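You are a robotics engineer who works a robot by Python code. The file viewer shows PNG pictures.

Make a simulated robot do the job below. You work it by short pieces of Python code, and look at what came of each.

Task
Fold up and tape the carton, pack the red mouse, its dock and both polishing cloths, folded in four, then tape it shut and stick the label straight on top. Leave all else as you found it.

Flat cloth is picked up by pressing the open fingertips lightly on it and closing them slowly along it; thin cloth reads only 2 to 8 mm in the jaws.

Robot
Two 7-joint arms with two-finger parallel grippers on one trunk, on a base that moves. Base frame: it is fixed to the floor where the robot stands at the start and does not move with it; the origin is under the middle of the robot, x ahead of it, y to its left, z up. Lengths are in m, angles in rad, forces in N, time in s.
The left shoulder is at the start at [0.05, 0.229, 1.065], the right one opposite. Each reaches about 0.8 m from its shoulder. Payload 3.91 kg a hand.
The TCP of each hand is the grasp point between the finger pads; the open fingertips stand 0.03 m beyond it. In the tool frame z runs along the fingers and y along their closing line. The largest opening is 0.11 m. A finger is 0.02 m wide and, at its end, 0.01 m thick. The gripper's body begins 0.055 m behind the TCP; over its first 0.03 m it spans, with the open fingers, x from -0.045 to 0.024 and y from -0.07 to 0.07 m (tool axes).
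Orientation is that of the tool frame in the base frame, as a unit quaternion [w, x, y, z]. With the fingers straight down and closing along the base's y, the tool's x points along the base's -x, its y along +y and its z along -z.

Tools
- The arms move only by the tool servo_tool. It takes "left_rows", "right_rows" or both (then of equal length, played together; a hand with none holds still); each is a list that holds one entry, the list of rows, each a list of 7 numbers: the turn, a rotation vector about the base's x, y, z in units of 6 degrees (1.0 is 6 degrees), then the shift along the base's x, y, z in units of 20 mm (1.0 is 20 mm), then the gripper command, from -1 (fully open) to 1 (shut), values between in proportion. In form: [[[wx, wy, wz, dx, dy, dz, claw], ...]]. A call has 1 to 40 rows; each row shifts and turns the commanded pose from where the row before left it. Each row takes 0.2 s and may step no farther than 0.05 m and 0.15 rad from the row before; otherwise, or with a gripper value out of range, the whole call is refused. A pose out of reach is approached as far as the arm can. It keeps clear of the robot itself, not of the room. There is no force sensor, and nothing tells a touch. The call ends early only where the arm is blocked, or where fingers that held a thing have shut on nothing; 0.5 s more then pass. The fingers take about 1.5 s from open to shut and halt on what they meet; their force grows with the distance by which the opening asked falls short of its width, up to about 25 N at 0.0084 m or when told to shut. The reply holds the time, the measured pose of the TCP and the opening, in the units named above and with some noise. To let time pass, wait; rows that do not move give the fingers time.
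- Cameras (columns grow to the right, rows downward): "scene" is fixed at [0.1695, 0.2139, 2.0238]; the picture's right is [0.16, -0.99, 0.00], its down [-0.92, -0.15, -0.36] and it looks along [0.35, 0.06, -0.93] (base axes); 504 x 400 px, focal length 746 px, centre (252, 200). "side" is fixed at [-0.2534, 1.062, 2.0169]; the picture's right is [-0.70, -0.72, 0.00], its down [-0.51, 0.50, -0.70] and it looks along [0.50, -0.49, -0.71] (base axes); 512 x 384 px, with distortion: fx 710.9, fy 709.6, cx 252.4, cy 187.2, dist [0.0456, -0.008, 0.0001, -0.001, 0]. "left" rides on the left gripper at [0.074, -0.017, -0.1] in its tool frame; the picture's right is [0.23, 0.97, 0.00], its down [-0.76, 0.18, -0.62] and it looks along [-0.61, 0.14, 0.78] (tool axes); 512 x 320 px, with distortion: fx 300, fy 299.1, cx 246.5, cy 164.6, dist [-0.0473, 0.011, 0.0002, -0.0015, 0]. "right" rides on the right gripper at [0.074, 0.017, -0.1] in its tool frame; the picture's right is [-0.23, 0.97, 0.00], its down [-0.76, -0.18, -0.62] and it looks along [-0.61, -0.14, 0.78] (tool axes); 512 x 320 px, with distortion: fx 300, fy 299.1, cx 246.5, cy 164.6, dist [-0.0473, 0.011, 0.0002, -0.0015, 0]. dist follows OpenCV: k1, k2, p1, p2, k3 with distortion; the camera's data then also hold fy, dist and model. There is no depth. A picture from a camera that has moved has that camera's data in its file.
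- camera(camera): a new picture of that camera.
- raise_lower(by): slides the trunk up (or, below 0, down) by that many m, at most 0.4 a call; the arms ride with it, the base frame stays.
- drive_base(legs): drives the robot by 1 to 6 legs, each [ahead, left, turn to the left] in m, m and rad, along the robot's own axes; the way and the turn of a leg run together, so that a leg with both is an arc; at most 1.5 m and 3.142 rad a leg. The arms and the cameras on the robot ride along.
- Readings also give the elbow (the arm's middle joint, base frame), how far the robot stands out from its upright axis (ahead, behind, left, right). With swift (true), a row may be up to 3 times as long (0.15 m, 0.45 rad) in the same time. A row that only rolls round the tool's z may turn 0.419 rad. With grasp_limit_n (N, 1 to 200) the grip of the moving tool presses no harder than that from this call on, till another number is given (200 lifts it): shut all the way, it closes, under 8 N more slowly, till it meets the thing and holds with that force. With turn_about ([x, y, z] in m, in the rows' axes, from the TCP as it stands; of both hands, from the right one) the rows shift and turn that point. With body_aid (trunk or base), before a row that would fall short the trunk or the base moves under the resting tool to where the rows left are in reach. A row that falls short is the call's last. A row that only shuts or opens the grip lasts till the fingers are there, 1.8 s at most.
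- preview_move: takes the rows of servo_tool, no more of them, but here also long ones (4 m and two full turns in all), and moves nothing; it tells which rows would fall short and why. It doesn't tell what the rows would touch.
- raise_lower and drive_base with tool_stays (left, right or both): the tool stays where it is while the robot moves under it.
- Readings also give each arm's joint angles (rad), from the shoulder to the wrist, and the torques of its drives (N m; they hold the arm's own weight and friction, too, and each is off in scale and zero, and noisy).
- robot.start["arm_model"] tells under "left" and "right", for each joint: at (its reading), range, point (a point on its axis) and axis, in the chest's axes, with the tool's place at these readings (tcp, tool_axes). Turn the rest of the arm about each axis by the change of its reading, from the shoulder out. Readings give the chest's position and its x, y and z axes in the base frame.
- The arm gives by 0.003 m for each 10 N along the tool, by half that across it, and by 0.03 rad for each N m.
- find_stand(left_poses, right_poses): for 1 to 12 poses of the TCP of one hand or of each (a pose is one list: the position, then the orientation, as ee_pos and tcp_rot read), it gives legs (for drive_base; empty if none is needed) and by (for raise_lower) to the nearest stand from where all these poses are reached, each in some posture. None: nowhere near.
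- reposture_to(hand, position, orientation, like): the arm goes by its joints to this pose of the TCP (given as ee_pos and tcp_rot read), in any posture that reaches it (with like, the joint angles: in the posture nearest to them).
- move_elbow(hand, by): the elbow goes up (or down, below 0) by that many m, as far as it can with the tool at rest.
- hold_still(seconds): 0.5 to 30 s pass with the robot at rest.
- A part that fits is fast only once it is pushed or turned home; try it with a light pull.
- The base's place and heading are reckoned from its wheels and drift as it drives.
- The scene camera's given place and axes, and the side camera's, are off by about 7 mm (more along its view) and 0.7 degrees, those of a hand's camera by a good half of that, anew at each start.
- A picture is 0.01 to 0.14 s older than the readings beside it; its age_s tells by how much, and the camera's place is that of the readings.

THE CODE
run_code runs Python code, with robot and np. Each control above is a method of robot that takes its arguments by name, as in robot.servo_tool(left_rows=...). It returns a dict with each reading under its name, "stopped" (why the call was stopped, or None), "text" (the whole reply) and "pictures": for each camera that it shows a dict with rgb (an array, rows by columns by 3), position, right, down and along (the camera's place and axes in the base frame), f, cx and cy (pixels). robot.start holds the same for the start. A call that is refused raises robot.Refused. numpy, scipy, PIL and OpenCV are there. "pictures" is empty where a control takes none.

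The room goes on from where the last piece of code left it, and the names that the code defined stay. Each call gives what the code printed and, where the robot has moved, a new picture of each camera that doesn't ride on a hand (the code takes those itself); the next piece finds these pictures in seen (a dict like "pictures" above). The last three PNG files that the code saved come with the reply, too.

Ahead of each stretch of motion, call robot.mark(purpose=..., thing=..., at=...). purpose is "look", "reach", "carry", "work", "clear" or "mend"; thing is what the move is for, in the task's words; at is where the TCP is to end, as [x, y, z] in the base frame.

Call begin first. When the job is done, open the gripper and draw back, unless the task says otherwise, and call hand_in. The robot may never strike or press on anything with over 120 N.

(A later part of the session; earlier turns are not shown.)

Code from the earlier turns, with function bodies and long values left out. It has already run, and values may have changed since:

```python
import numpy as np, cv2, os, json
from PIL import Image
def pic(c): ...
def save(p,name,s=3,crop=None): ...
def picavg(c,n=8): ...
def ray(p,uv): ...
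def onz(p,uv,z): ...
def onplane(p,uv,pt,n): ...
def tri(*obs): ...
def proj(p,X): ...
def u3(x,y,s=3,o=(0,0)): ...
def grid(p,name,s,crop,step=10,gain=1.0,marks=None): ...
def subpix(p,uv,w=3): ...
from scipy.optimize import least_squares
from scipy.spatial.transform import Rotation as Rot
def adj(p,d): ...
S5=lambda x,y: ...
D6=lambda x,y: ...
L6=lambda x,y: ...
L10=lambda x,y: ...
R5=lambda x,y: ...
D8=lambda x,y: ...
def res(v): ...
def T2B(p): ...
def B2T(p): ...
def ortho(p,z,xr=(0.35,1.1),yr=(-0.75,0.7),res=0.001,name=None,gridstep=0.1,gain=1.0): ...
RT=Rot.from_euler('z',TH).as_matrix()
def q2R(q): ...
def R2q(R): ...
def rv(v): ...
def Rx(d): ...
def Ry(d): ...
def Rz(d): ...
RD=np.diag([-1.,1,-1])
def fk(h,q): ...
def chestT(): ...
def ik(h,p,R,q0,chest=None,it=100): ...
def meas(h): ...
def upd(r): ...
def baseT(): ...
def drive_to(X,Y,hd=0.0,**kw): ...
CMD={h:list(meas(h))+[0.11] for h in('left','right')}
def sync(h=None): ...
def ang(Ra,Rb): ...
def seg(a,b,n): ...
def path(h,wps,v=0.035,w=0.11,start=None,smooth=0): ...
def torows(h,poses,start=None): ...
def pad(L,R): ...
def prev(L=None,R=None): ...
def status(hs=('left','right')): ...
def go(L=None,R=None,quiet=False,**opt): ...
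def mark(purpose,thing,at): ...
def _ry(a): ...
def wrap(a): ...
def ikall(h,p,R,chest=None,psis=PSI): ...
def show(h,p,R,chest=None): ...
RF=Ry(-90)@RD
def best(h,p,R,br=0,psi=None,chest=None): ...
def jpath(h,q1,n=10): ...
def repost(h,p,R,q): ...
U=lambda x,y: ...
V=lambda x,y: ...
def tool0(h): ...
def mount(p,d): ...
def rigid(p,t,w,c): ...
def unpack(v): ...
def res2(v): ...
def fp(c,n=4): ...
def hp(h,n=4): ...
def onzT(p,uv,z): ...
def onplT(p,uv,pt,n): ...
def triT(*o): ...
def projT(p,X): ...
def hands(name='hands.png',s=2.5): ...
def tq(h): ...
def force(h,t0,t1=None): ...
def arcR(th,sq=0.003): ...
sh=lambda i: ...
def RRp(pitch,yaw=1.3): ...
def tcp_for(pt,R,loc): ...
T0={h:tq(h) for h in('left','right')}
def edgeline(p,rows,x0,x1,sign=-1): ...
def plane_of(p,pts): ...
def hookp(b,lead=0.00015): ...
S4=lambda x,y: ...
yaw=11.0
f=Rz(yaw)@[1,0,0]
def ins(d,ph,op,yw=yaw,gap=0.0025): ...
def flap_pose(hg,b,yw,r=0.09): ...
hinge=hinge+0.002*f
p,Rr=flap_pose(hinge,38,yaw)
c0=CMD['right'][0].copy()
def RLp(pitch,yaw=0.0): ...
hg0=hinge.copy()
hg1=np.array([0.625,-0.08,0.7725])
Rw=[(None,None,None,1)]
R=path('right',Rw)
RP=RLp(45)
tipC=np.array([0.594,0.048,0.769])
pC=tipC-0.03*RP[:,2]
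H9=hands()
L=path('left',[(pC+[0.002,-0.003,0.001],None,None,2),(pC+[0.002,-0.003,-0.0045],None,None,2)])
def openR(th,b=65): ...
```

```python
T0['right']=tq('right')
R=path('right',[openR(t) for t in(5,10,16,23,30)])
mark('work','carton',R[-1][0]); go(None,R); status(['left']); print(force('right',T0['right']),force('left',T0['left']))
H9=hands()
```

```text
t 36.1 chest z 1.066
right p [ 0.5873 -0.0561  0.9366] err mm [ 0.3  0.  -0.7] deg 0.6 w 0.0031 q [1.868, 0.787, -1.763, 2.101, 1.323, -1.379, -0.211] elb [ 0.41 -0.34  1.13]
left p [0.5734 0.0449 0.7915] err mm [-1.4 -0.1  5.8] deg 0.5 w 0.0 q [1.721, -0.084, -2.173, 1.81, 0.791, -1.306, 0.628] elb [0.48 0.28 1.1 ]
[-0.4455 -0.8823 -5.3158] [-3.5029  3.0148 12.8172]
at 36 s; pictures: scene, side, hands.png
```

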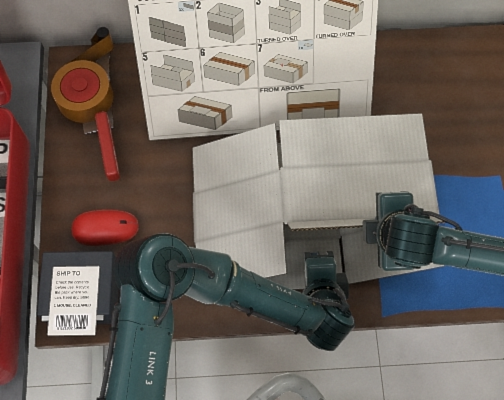

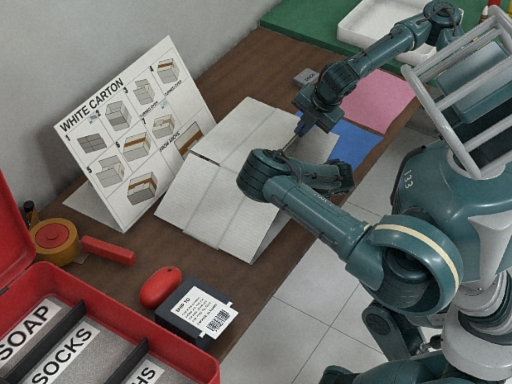

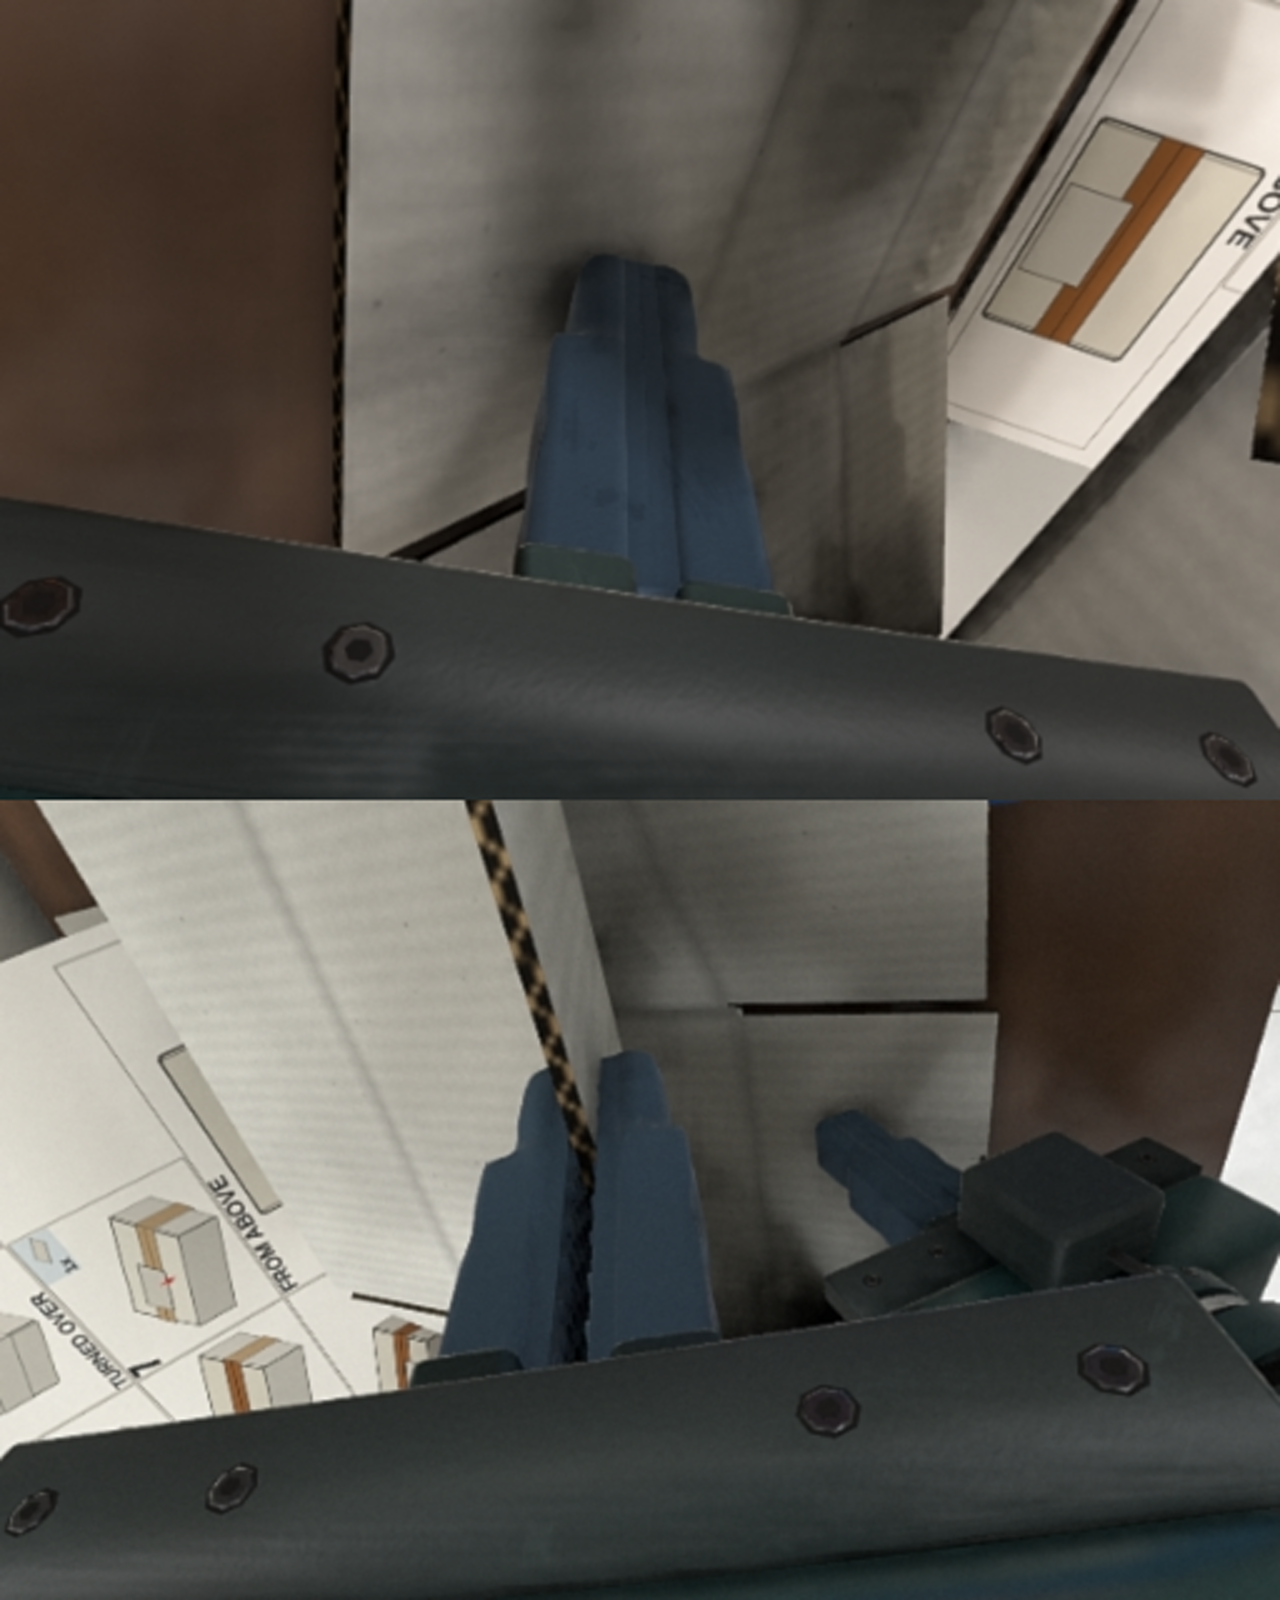

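```python
R=path('right',[openR(t) for t in(37,45,53,61,69,76,82)])
mark('work','carton',R[-1][0]); go(None,R); status(['left']); print(force('right',T0['right']),force('left',T0['left']))
H9=hands(); s1,d1=fp('scene'),fp('side'); save(d1,'a.png',5,(145,40,400,280))
```

```text
t 37.9 chest z 1.0646
right p [0.5856 0.0757 1.027 ] err mm [-1.4  1.7  1.9] deg 0.6 w 0.0031 q [2.016, 0.351, -1.634, 1.806, 1.555, -1.517, -0.108] elb [ 0.45 -0.22  1.19]
left p [0.5734 0.0449 0.7916] err mm [-1.4 -0.1  5.9] deg 0.5 w 0.0 q [1.724, -0.084, -2.169, 1.812, 0.792, -1.306, 0.628] elb [0.48 0.28 1.1 ]
[-3.5909 -1.2123 -2.093 ] [-3.1049  2.708  12.5919]
at 38 s; pictures: scene, side, hands.png, a.png
```

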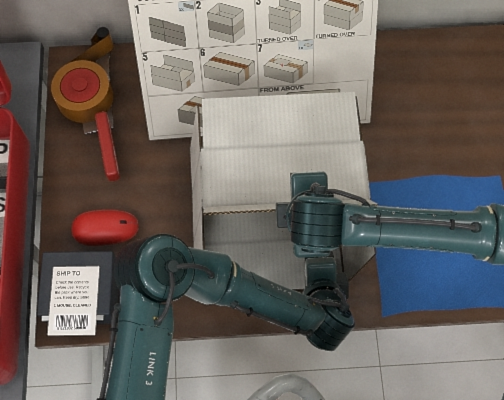

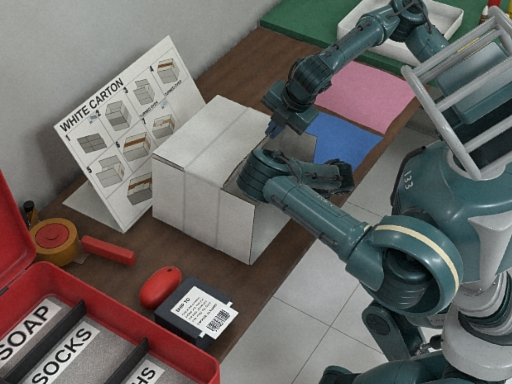

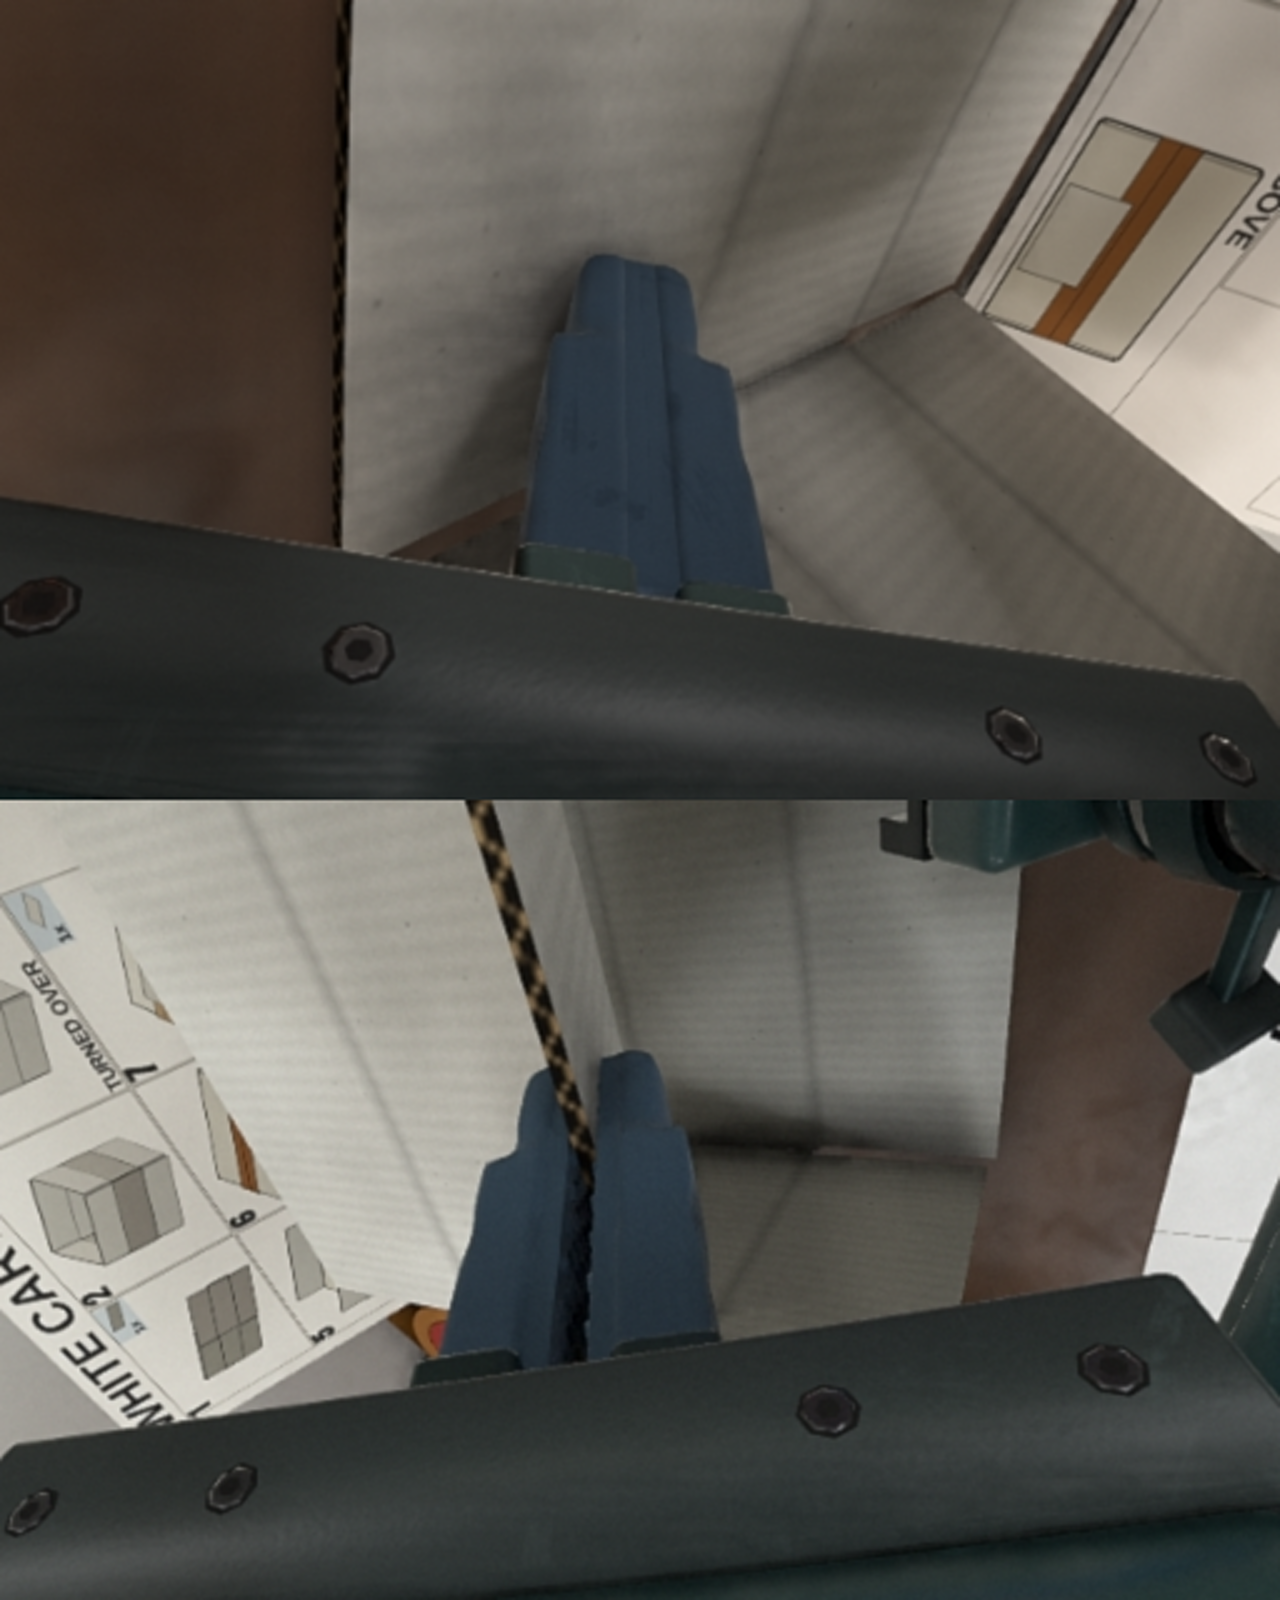

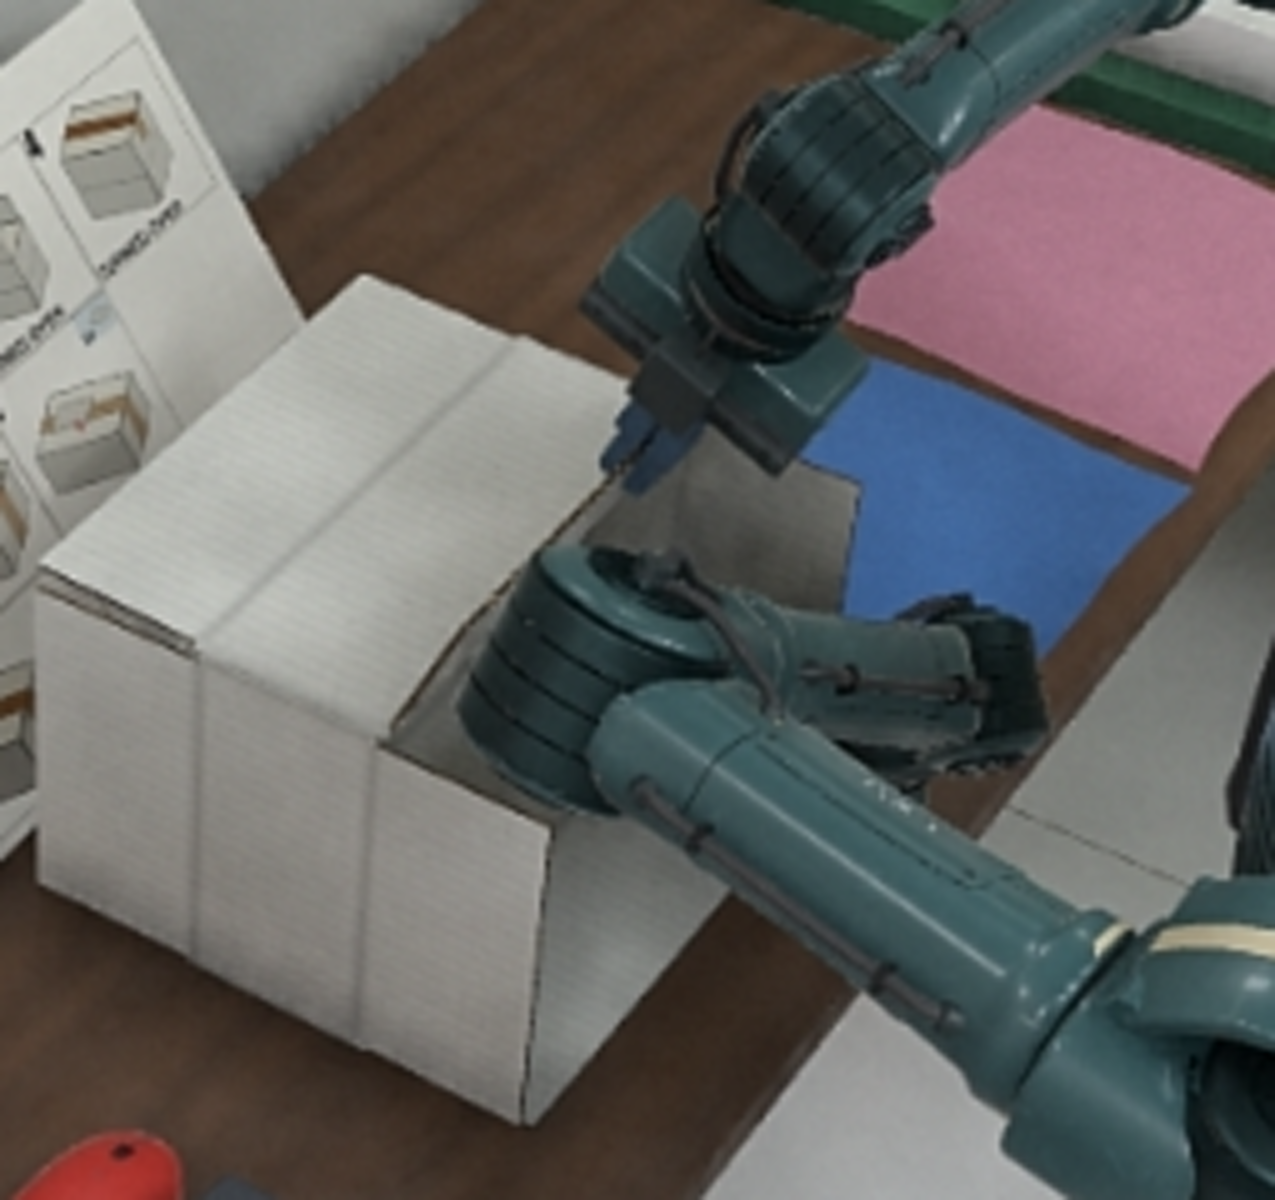

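```python
def tab(h,p,R,psis=(30,60,90,120),brs=(0,),chest=None):
    o=ikall(h,p,R,chest,np.radians(psis))
    if not len(o): print('  out of reach'); return
    for k in o:
        if k[1] in brs: print('  ',h,'psi',k[0].round(),'br',int(k[1]),np.round(k[2:9],2),'m %.2f'%k[9],np.round(k[10:],2))
for nm,p,R in[('camdown',[0.565,0.24,0.88],Ry(15)@RF),('camup',[0.565,0.24,0.85],Ry(10)@Rx(180)@RF),('top near',[0.6,0.24,1.03],Ry(105)@RF),('top away',[0.6,0.24,1.03],Ry(100)@Rx(180)@RF),('gun',[0.83,0.415,0.79],Ry(30)@Rx(180)@RF)]:
    print(nm); tab('left',p,R)
D5=lambda x,y:u3(x,y,5,(145,40))
print(onzT(d1,D5(523,1126),0.761),onzT(d1,D5(37,884),0.761),onplT(d1,D5(551,826),[0.539,0,0],[1,0,0]),onplT(d1,D5(860,484),[0.539,0,0],[1,0,0]))
print(onzT(H9['right'],V(997,1157),0.764),onzT(H9['right'],V(812,1150),0.764))
```

```text
camdown
   left psi 30.0 br 0 [ 0.05  0.38 -0.6   2.39 -0.49 -1.19  0.74] m 0.12 [0.21 0.43 0.77]
   left psi 60.0 br 0 [ 0.46  0.72 -1.03  2.39 -0.43 -1.41  1.2 ] m 0.12 [0.29 0.52 0.85]
   left psi 90.0 br 0 [ 1.12  0.82 -1.71  2.39 -0.29 -1.59  1.66] m 0.12 [0.38 0.54 0.96]
   left psi 120.0 br 0 [ 1.7   0.61 -2.31  2.39 -0.08 -1.68  2.14] m 0.12 [0.44 0.49 1.08]
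camup
   left psi 30.0 br 0 [-0.05  0.41 -0.62  2.3  -0.68 -0.99 -2.24] m 0.21 [0.18 0.44 0.78]
   left psi 60.0 br 0 [ 0.37  0.73 -1.08  2.3  -0.65 -1.29 -1.82] m 0.21 [0.27 0.52 0.84]
   left psi 90.0 br 0 [ 1.02  0.8  -1.77  2.3  -0.51 -1.56 -1.42] m 0.21 [0.37 0.53 0.94]
   left psi 120.0 br 0 [ 1.56  0.57 -2.35  2.3  -0.27 -1.75 -0.97] m 0.21 [0.44 0.48 1.05]
top near
   left psi 30.0 br 0 [ 1.28  0.1  -0.43  1.34  1.05 -2.64  0.9 ] m -0.63 [0.48 0.35 0.99]
   left psi 60.0 br 0 [ 1.47  0.35 -0.89  1.34  1.57 -2.32  1.03] m -0.31 [0.47 0.42 1.05]
   left psi 90.0 br 0 [ 1.79  0.47 -1.44  1.34  1.94 -2.    0.96] m 0.01 [0.45 0.45 1.13]
   left psi 120.0 br 0 [ 2.14  0.43 -2.01  1.34  2.3  -1.72  0.79] m 0.29 [0.42 0.44 1.21]
top away
   left psi 30.0 br 0 [ 1.26  0.11 -0.42  1.42  0.99 -2.62 -2.27] m -0.61 [0.48 0.35 0.99]
   left psi 60.0 br 0 [ 1.46  0.37 -0.88  1.42  1.52 -2.29 -2.1 ] m -0.28 [0.47 0.43 1.05]
   left psi 90.0 br 0 [ 1.8   0.51 -1.43  1.42  1.89 -1.95 -2.15] m 0.06 [0.45 0.46 1.13]
   left psi 120.0 br 0 [ 2.17  0.46 -2.01  1.42  2.25 -1.65 -2.32] m 0.36 [0.42 0.45 1.22]
gun
   left psi 30.0 br 0 [ 0.67  0.41 -0.35  1.18  0.36 -0.7  -2.94] m 0.06 [0.37 0.44 0.85]
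   left psi 60.0 br 0 [ 0.86  0.64 -0.89  1.18  0.44 -0.59 -2.49] m 0.52 [0.38 0.5  0.91]
   left psi 90.0 br 0 [ 1.21  0.74 -1.56  1.18  0.4  -0.46 -1.95] m 1.01 [0.4  0.52 0.98]
   left psi 120.0 br 0 [ 1.56  0.65 -2.23  1.18  0.19 -0.37 -1.24] m 0.34 [0.43 0.5  1.05]
[0.5406 0.2528 0.761 ] [0.8186 0.2568 0.761 ] [0.539  0.2317 0.94  ] [ 0.539  -0.0288  0.9408]
[0.5322 0.2539 0.764 ] [0.6278 0.2582 0.764 ]
at 38 s; pictures: none, as the robot has not moved
```

```python
c0=CMD['left'][0].copy()
L=path('left',[(c0+[0,0,0.006],None,None,1),(c0+[-0.005,0.002,0.015],None,None,1),(c0+[-0.03,0.02,0.04],None,None,1),([0.505,0.10,0.86],RLp(42),0.01,2)])
mark('clear','carton',L[-1][0]); go(L,None); status(['right']); print(force('right',T0['right']))
d1=fp('side'); save(d1,'a.png',5,(145,40,400,280)); H9=hands()
```

```text
t 40.1 chest z 1.0651
left p [0.5052 0.0996 0.8596] err mm [ 0.2 -0.4 -0.4] deg 0.2 w 0.0097 q [1.906, 0.04, -2.096, 2.236, 0.846, -1.504, 0.78] elb [0.47 0.32 1.16]
right p [0.5871 0.0748 1.0248] err mm [ 0.2  0.8 -0.3] deg 0.2 w 0.0029 q [2.009, 0.354, -1.634, 1.806, 1.557, -1.515, -0.112] elb [ 0.45 -0.22  1.19]
[-3.8083  0.2099 -7.4755]
at 40 s; pictures: scene, side, a.png, hands.png
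```

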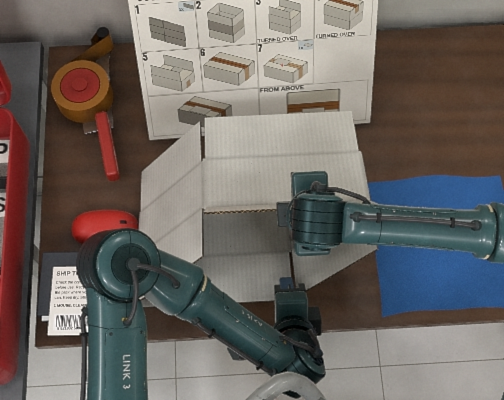

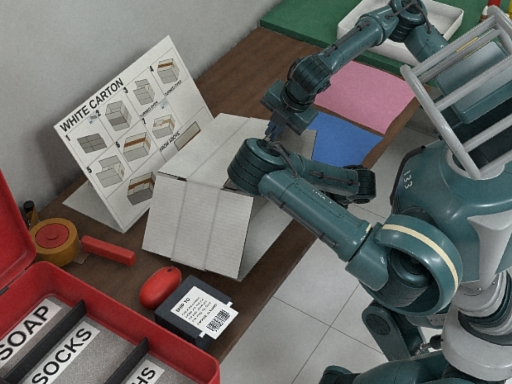

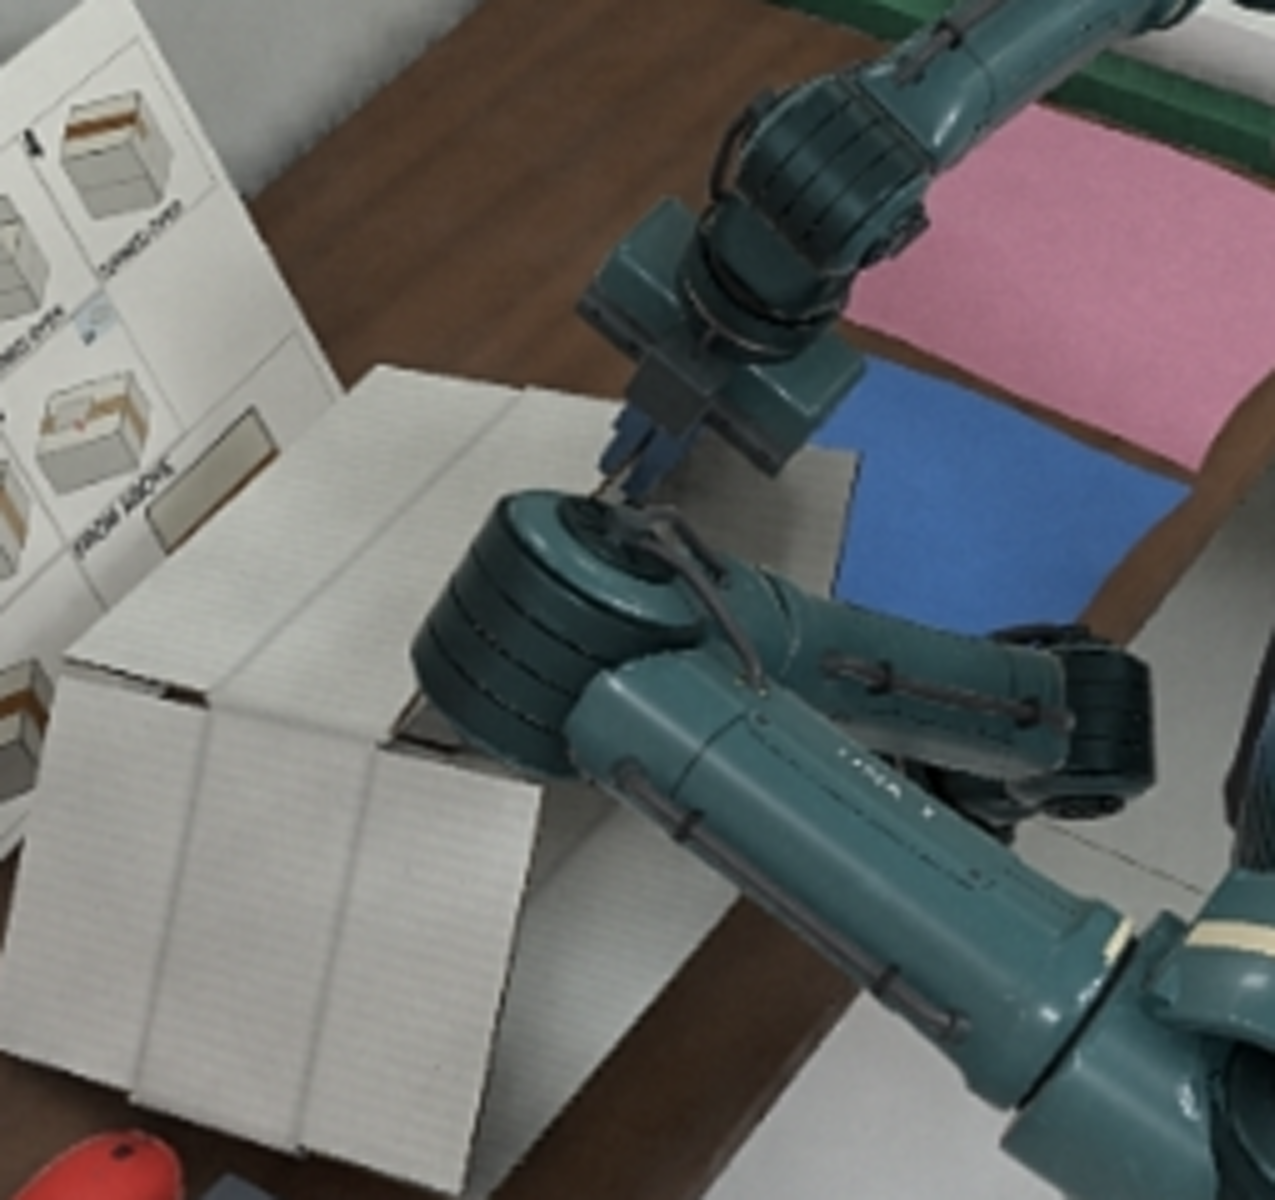

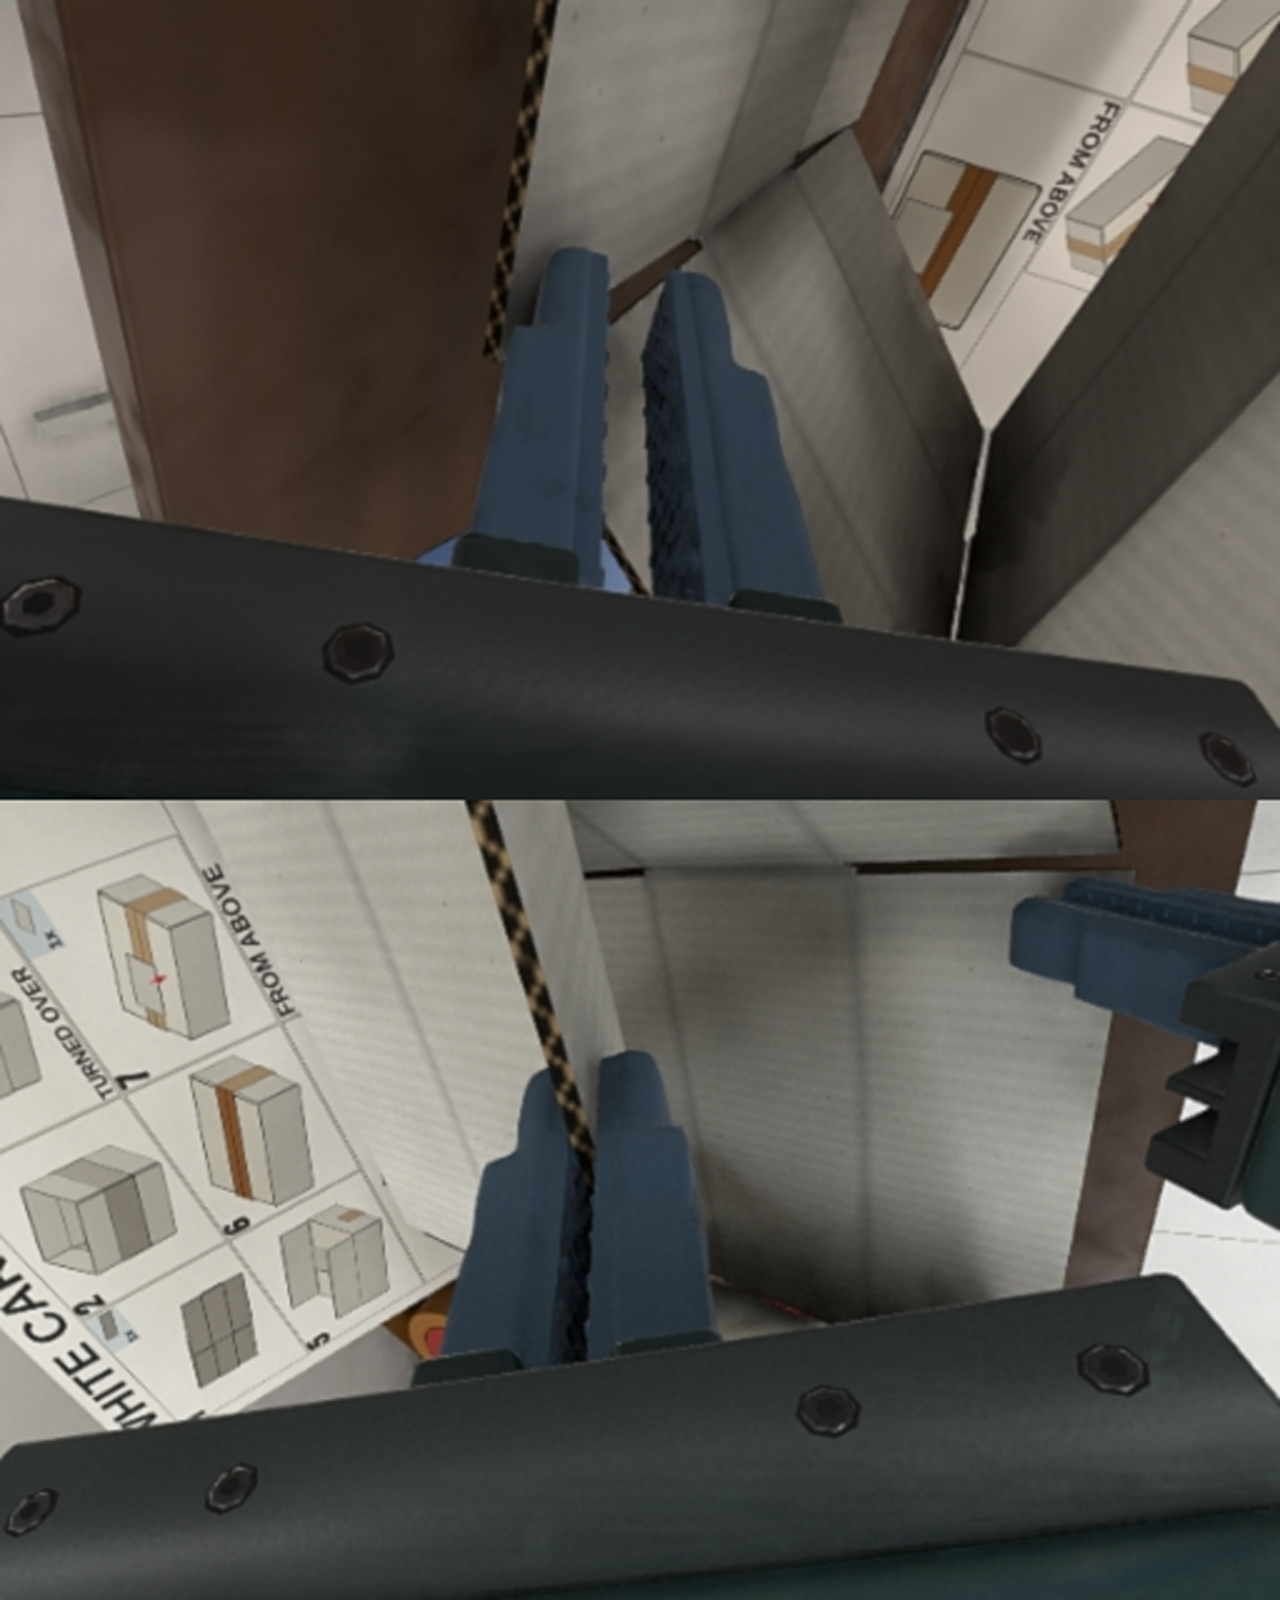

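```python
DIM=dict(L=0.261,W=0.180,Hl=0.104,Hs=0.098,F=0.0895,ins=0.004)
def carton(c,R,th,fl,D=DIM):
    """fl: dict like 'A+' (deg, inward positive). Returns points by name and the edges."""
    t=np.radians(th); a=np.array([np.sin(t),-np.cos(t),0]); y=np.array([0,1.,0]); z=np.array([0,0,1.])
    K={'AC':-a*D['W']/2+y*D['L']/2,'AB':a*D['W']/2+y*D['L']/2,'BD':a*D['W']/2-y*D['L']/2,'CD':-a*D['W']/2-y*D['L']/2}
    P={};E=[]
    for w,(k1,k2) in {'A':('AC','AB'),'B':('AB','BD'),'D':('BD','CD'),'C':('CD','AC')}.items():
        H=D['Hl'] if w in'BC' else D['Hs']; d=K[k2]-K[k1]; d/=np.linalg.norm(d); n=np.cross(d,z)
        if n@(K[k1]+K[k2])>0: n=-n
        o1,o2=k1.replace(w,''),k2.replace(w,'')
        for s,sg in(('+',1),('-',-1)):
            b=np.radians(fl.get(w+s,0)); e=sg*z*np.cos(b)+n*np.sin(b)
            for o,k,i in((o1,k1,1),(o2,k2,-1)):
                P[w+s+o+'w']=K[k]+sg*z*H/2; P[w+s+o+'h']=K[k]+i*D['ins']*d+sg*z*H/2; P[w+s+o+'t']=P[w+s+o+'h']+D['F']*e
                E.append((w+s+o+'h',w+s+o+'t'))
            E+=[(w+s+o1+'t',w+s+o2+'t'),(w+s+o1+'w',w+s+o2+'w')]
        E.append((w+'+'+o1+'w',w+'-'+o1+'w'))
    return {k:np.array(c)+R@v for k,v in P.items()},E
def overlay(p,state,name=None,s=3,crop=None,extra=None):
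    crop=crop or(0,0,p['rgb'].shape[1],p['rgb'].shape[0]); im=grid(p,None,s,crop)
    segs=[]
    if state is not None:
        P,E=carton(*state); segs=[(P[a],P[b]) for a,b in E]
    segs+=extra or []
    for a,b in segs:
        X=np.linspace(a,b,12); cc=(X@RT.T-p['position']); dz=cc@p['along']; ok=(dz>0.02)&(np.linalg.norm(cc,axis=1)<1.7*dz)
        if ok.sum()<2: continue
        uv=(projT(p,X[ok])-crop[:2]+.5)*s
        cv2.polylines(im,[np.round(uv).astype(np.int32)],False,(0,255,0),1,cv2.LINE_AA)
    if name: Image.fromarray(im).save(name)
    return im
def fitc(state,obs,free=(),fth=True,pose=(1,1,1,1,1,1)):
    c,R,th,fl=state; pose=np.array(pose,float)
    def mk(v):
        f=dict(fl); f.update({k:fl.get(k,0)+v[7+i]*57.3 for i,k in enumerate(free)})
        return (np.array(c)+v[:3]*pose[:3],rv(v[3:6]*pose[3:])@R,th+v[6]*57.3*fth,f)
    def rs(v):
        P,_=carton(*mk(v)); return np.r_[np.concatenate([projT(p,P[k])[0]-uv for p,k,uv in obs]),v*0.5]
    r=least_squares(rs,np.zeros(7+len(free)),loss='soft_l1',f_scale=2.0); s=mk(r.x)
    print('c',s[0],'rot',np.round(Rot.from_matrix(s[1]).as_euler('xyz',degrees=True),1),'th %.1f'%s[2],{k:round(v,1) for k,v in s[3].items()},'res',np.round(np.linalg.norm(r.fun[:2*len(obs)].reshape(-1,2),axis=1),1))
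    return s
s1=fp('scene'); save(s1,'b.png',5,(125,95,390,320))
st=([0.65,0.19,0.865],Ry(-78),57,{'B+':-53})
obs=[(d1,'A+Bt',D5(542,787)),(d1,'A+Ct',D5(463,1195)),(d1,'A+Bw',D5(378,745)),(d1,'A-Bw',D5(207,703)),(d1,'A-Cw',D5(132,1102)),(d1,'A+Cw',D5(300,1153)),(d1,'B-At',D5(65,657)),(d1,'B-Dt',D5(377,365)),(d1,'D+Bt',D5(860,452)),
 (H9['right'],'C+Dt',V(1133,871)),(H9['right'],'C+Dh',V(856,872)),(H9['right'],'C-Dh',V(645,874)),(H9['left'],'C+Dt',U(494,356)),(H9['left'],'C+Dh',U(699,241)),(H9['left'],'C-Dt',U(850,128)),(H9['left'],'D-Bt',U(984,432))]
st=fitc(st,obs)
overlay(s1,st,'b.png',5,(125,95,390,320));
```

```text
c [0.6558 0.1588 0.8625] rot [ -1.2 -75.1   0.7] th 49.1 {'B+': -53} res [2.  0.6 0.7 0.9 1.8 0.5 0.1 1.8 0.9 1.6 0.4 2.6 1.9 8.2 6.3 2.6]
at 40 s; pictures: b.png
```

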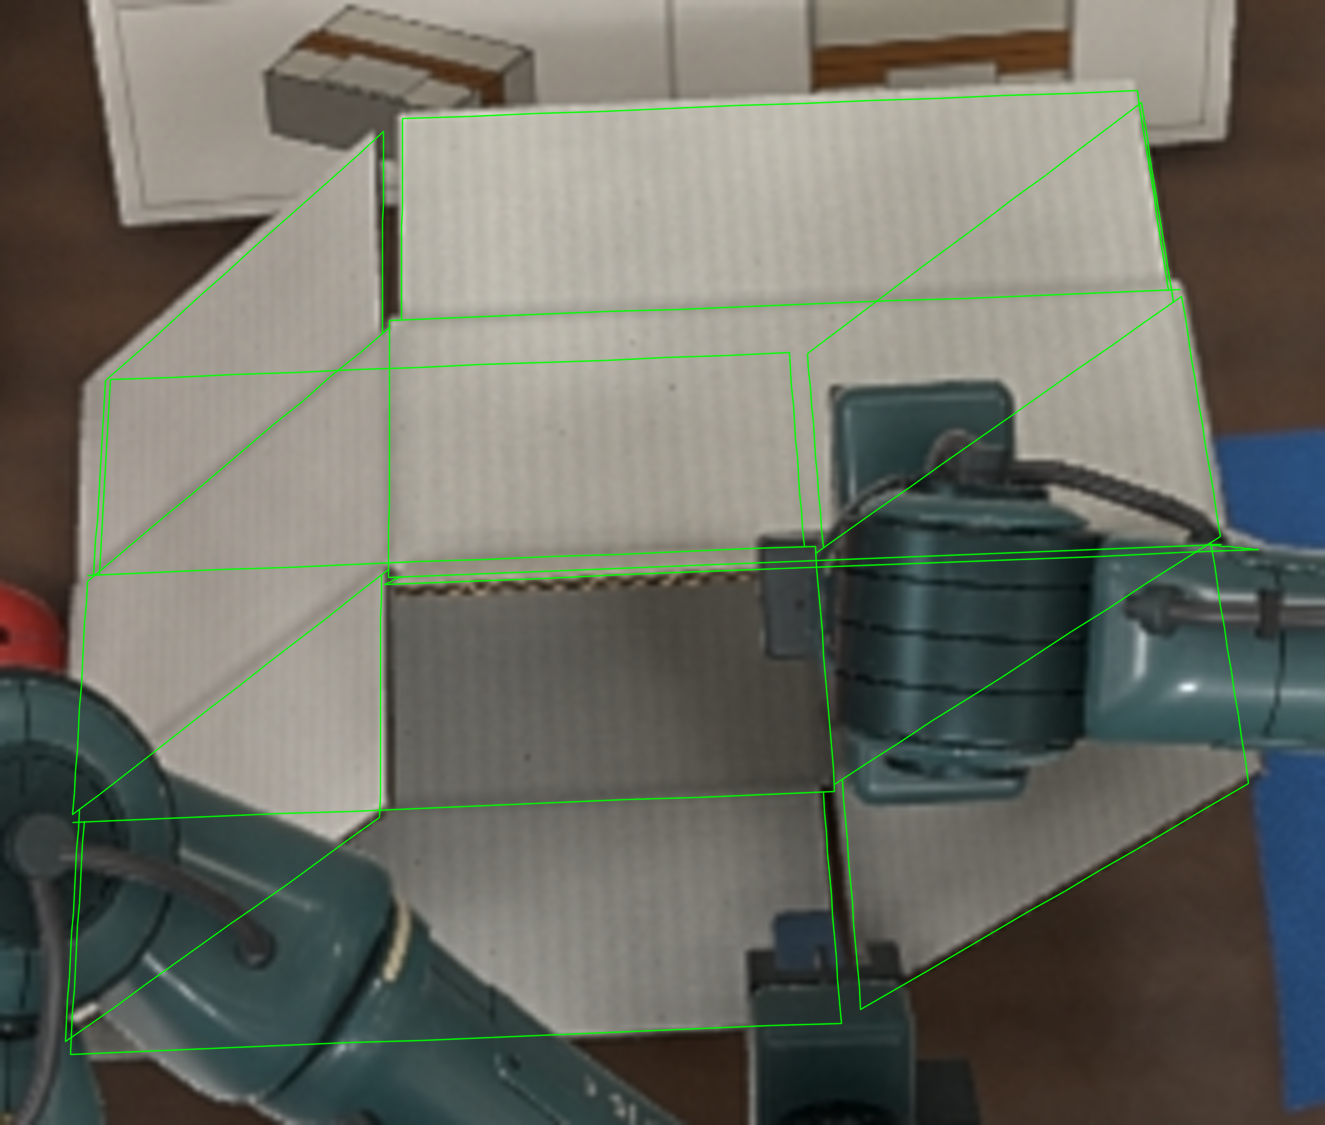

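```python
def flapframe(state,k,D=DIM):
    """origin: middle of the hinge; columns: along the hinge, inward normal, towards the tip"""
    P,_=carton(*state,D); o={'A':'CB','B':'AD','D':'BC','C':'DA'}[k[0]]
    a,b=P[k+o[0]+'h'],P[k+o[1]+'h']; d=(b-a)/np.linalg.norm(b-a); e=(P[k+o[0]+'t']-a)/D['F']
    return (a+b)/2,np.stack([d,np.cross(e,d),e],1)
mark('reach','carton flap',[0.545,0.28,0.9])
r=upd(robot.raise_lower(by=0.12,tool_stays='both')); print(r['stopped']); status()
st=(st[0],st[1],st[2],{'B+':-50})
oA,FA=flapframe(st,'A+'); print(oA,'\n',FA)
def onflap(state,k,s,depth,cam,off=0.0):
    """tool pose on flap k: s along the hinge from its middle, fingertips depth inside the edge, camera towards cam*hinge direction"""
    o,F=flapframe(state,k); z=-F[:,2]; x=cam*F[:,0]; R=np.stack([x,np.cross(z,x),z],1)
    return o+s*F[:,0]+(DIM['F']-depth+0.03)*F[:,2]+off*F[:,1],R
pA,RA=onflap(st,'A+',0.0,0.05,-1); print(pA,'\n',RA)
preA=pA-0.07*RA[:,2]
L=path('left',[([0.478,0.112,0.89],Rz(-3)@RLp(38),0.02,2),([0.46,0.20,0.905],seg((pA,RLp(38),0),(pA,RA,0),2)[0][1],0.04,4),(preA,RA,0.05,4)],smooth=1)
prev(L+path('left',[(pA,RA,0.03)],start=L[-1]),None)
```

```text
None
left p [0.5042 0.0994 0.8588] err mm [-0.8 -0.6 -1.2] deg 0.4 w 0.0097 q [1.625, -0.084, -2.353, 2.04, 0.572, -1.475, 0.923] elb [0.48 0.29 1.19]
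right p [0.5879 0.0748 1.0237] err mm [ 1.   0.8 -1.4] deg 0.3 w 0.0029 q [1.826, 0.342, -1.808, 1.895, 1.309, -1.356, 0.044] elb [ 0.47 -0.22  1.26]
[0.6096 0.2898 0.8744] 
 [[ 0.1889  0.1752 -0.9662]
 [-0.6519  0.7583  0.0101]
 [ 0.7345  0.628   0.2574]]
[0.5424 0.2905 0.8923] 
 [[-0.1889  0.1752  0.9662]
 [ 0.6519  0.7583 -0.0101]
 [-0.7345  0.628  -0.2574]]
every row is in reach
at 43 s; pictures: scene, side
```

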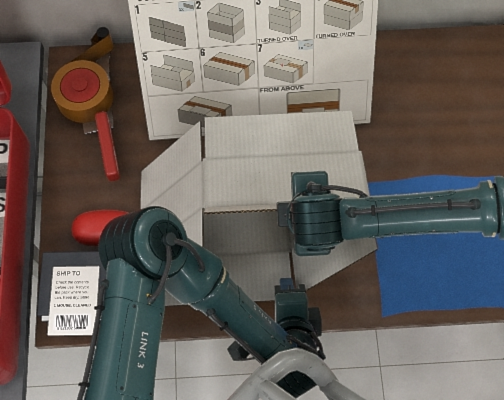

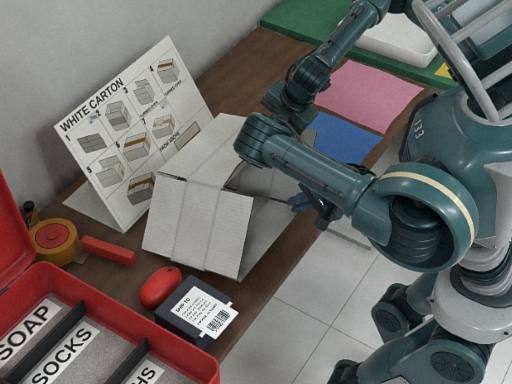

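```python
mark('reach','carton flap',pA); go(L,None)
hl=hp('left'); overlay(hl,st,'a.png',2.5);
```

```text
t 45.6 chest z 1.1855
left p [0.4743 0.2912 0.9099] err mm [-0.5  0.  -0.4] deg 0.3 w 0.0506 q [1.354, 0.716, -2.564, 2.41, -0.597, -1.855, 1.497] elb [0.41 0.52 1.12]
at 46 s; pictures: scene, side, a.png
```

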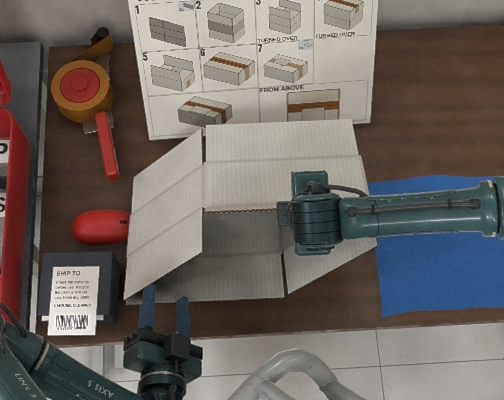

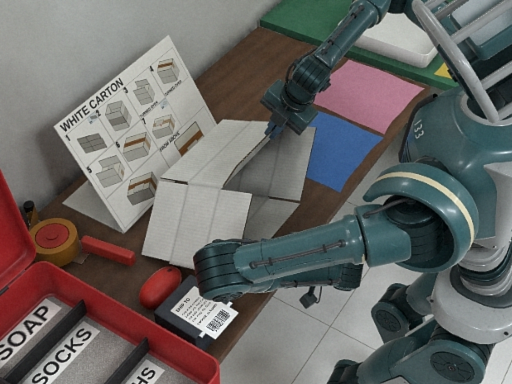

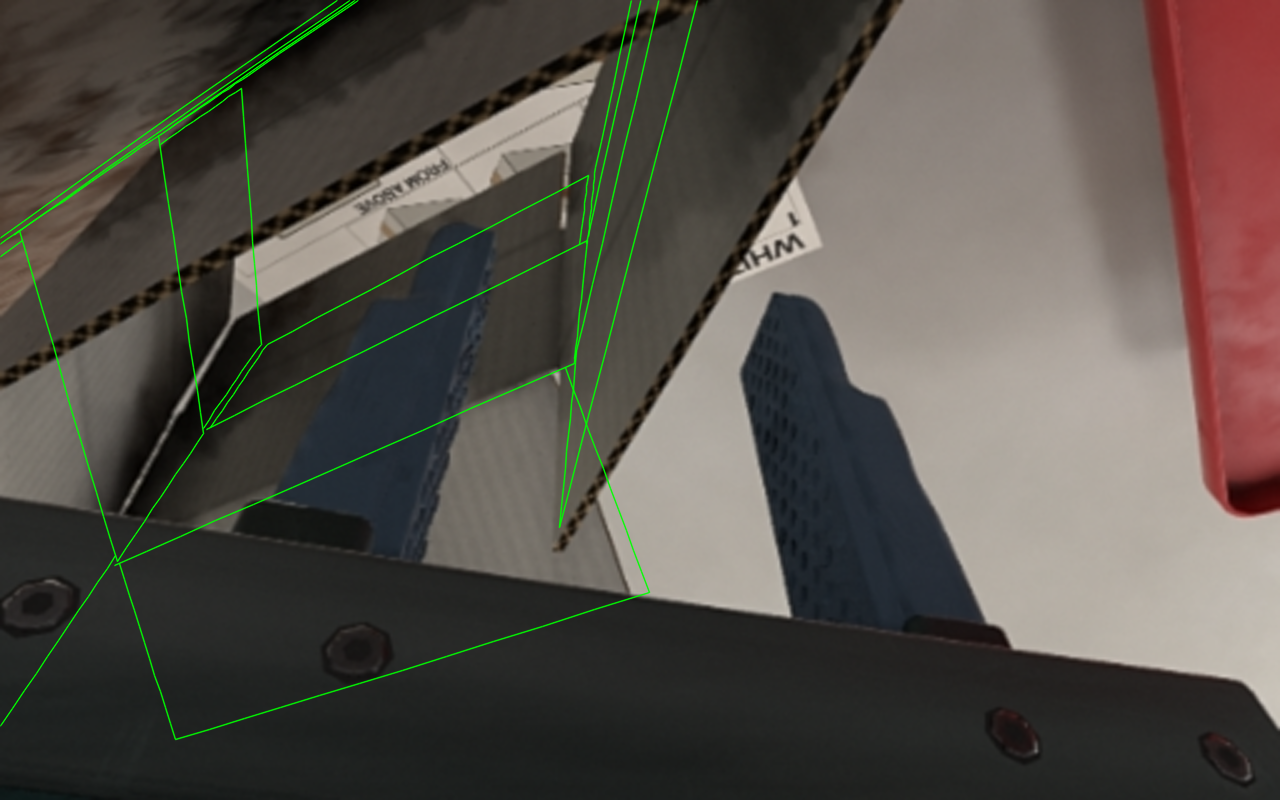

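```python
s1,d1=fp('scene'),fp('side'); save(s1,'a.png',5,(115,100,390,320)); save(d1,'b.png',6,(130,105,330,285))
```

```text
at 46 s; pictures: a.png, b.png
```

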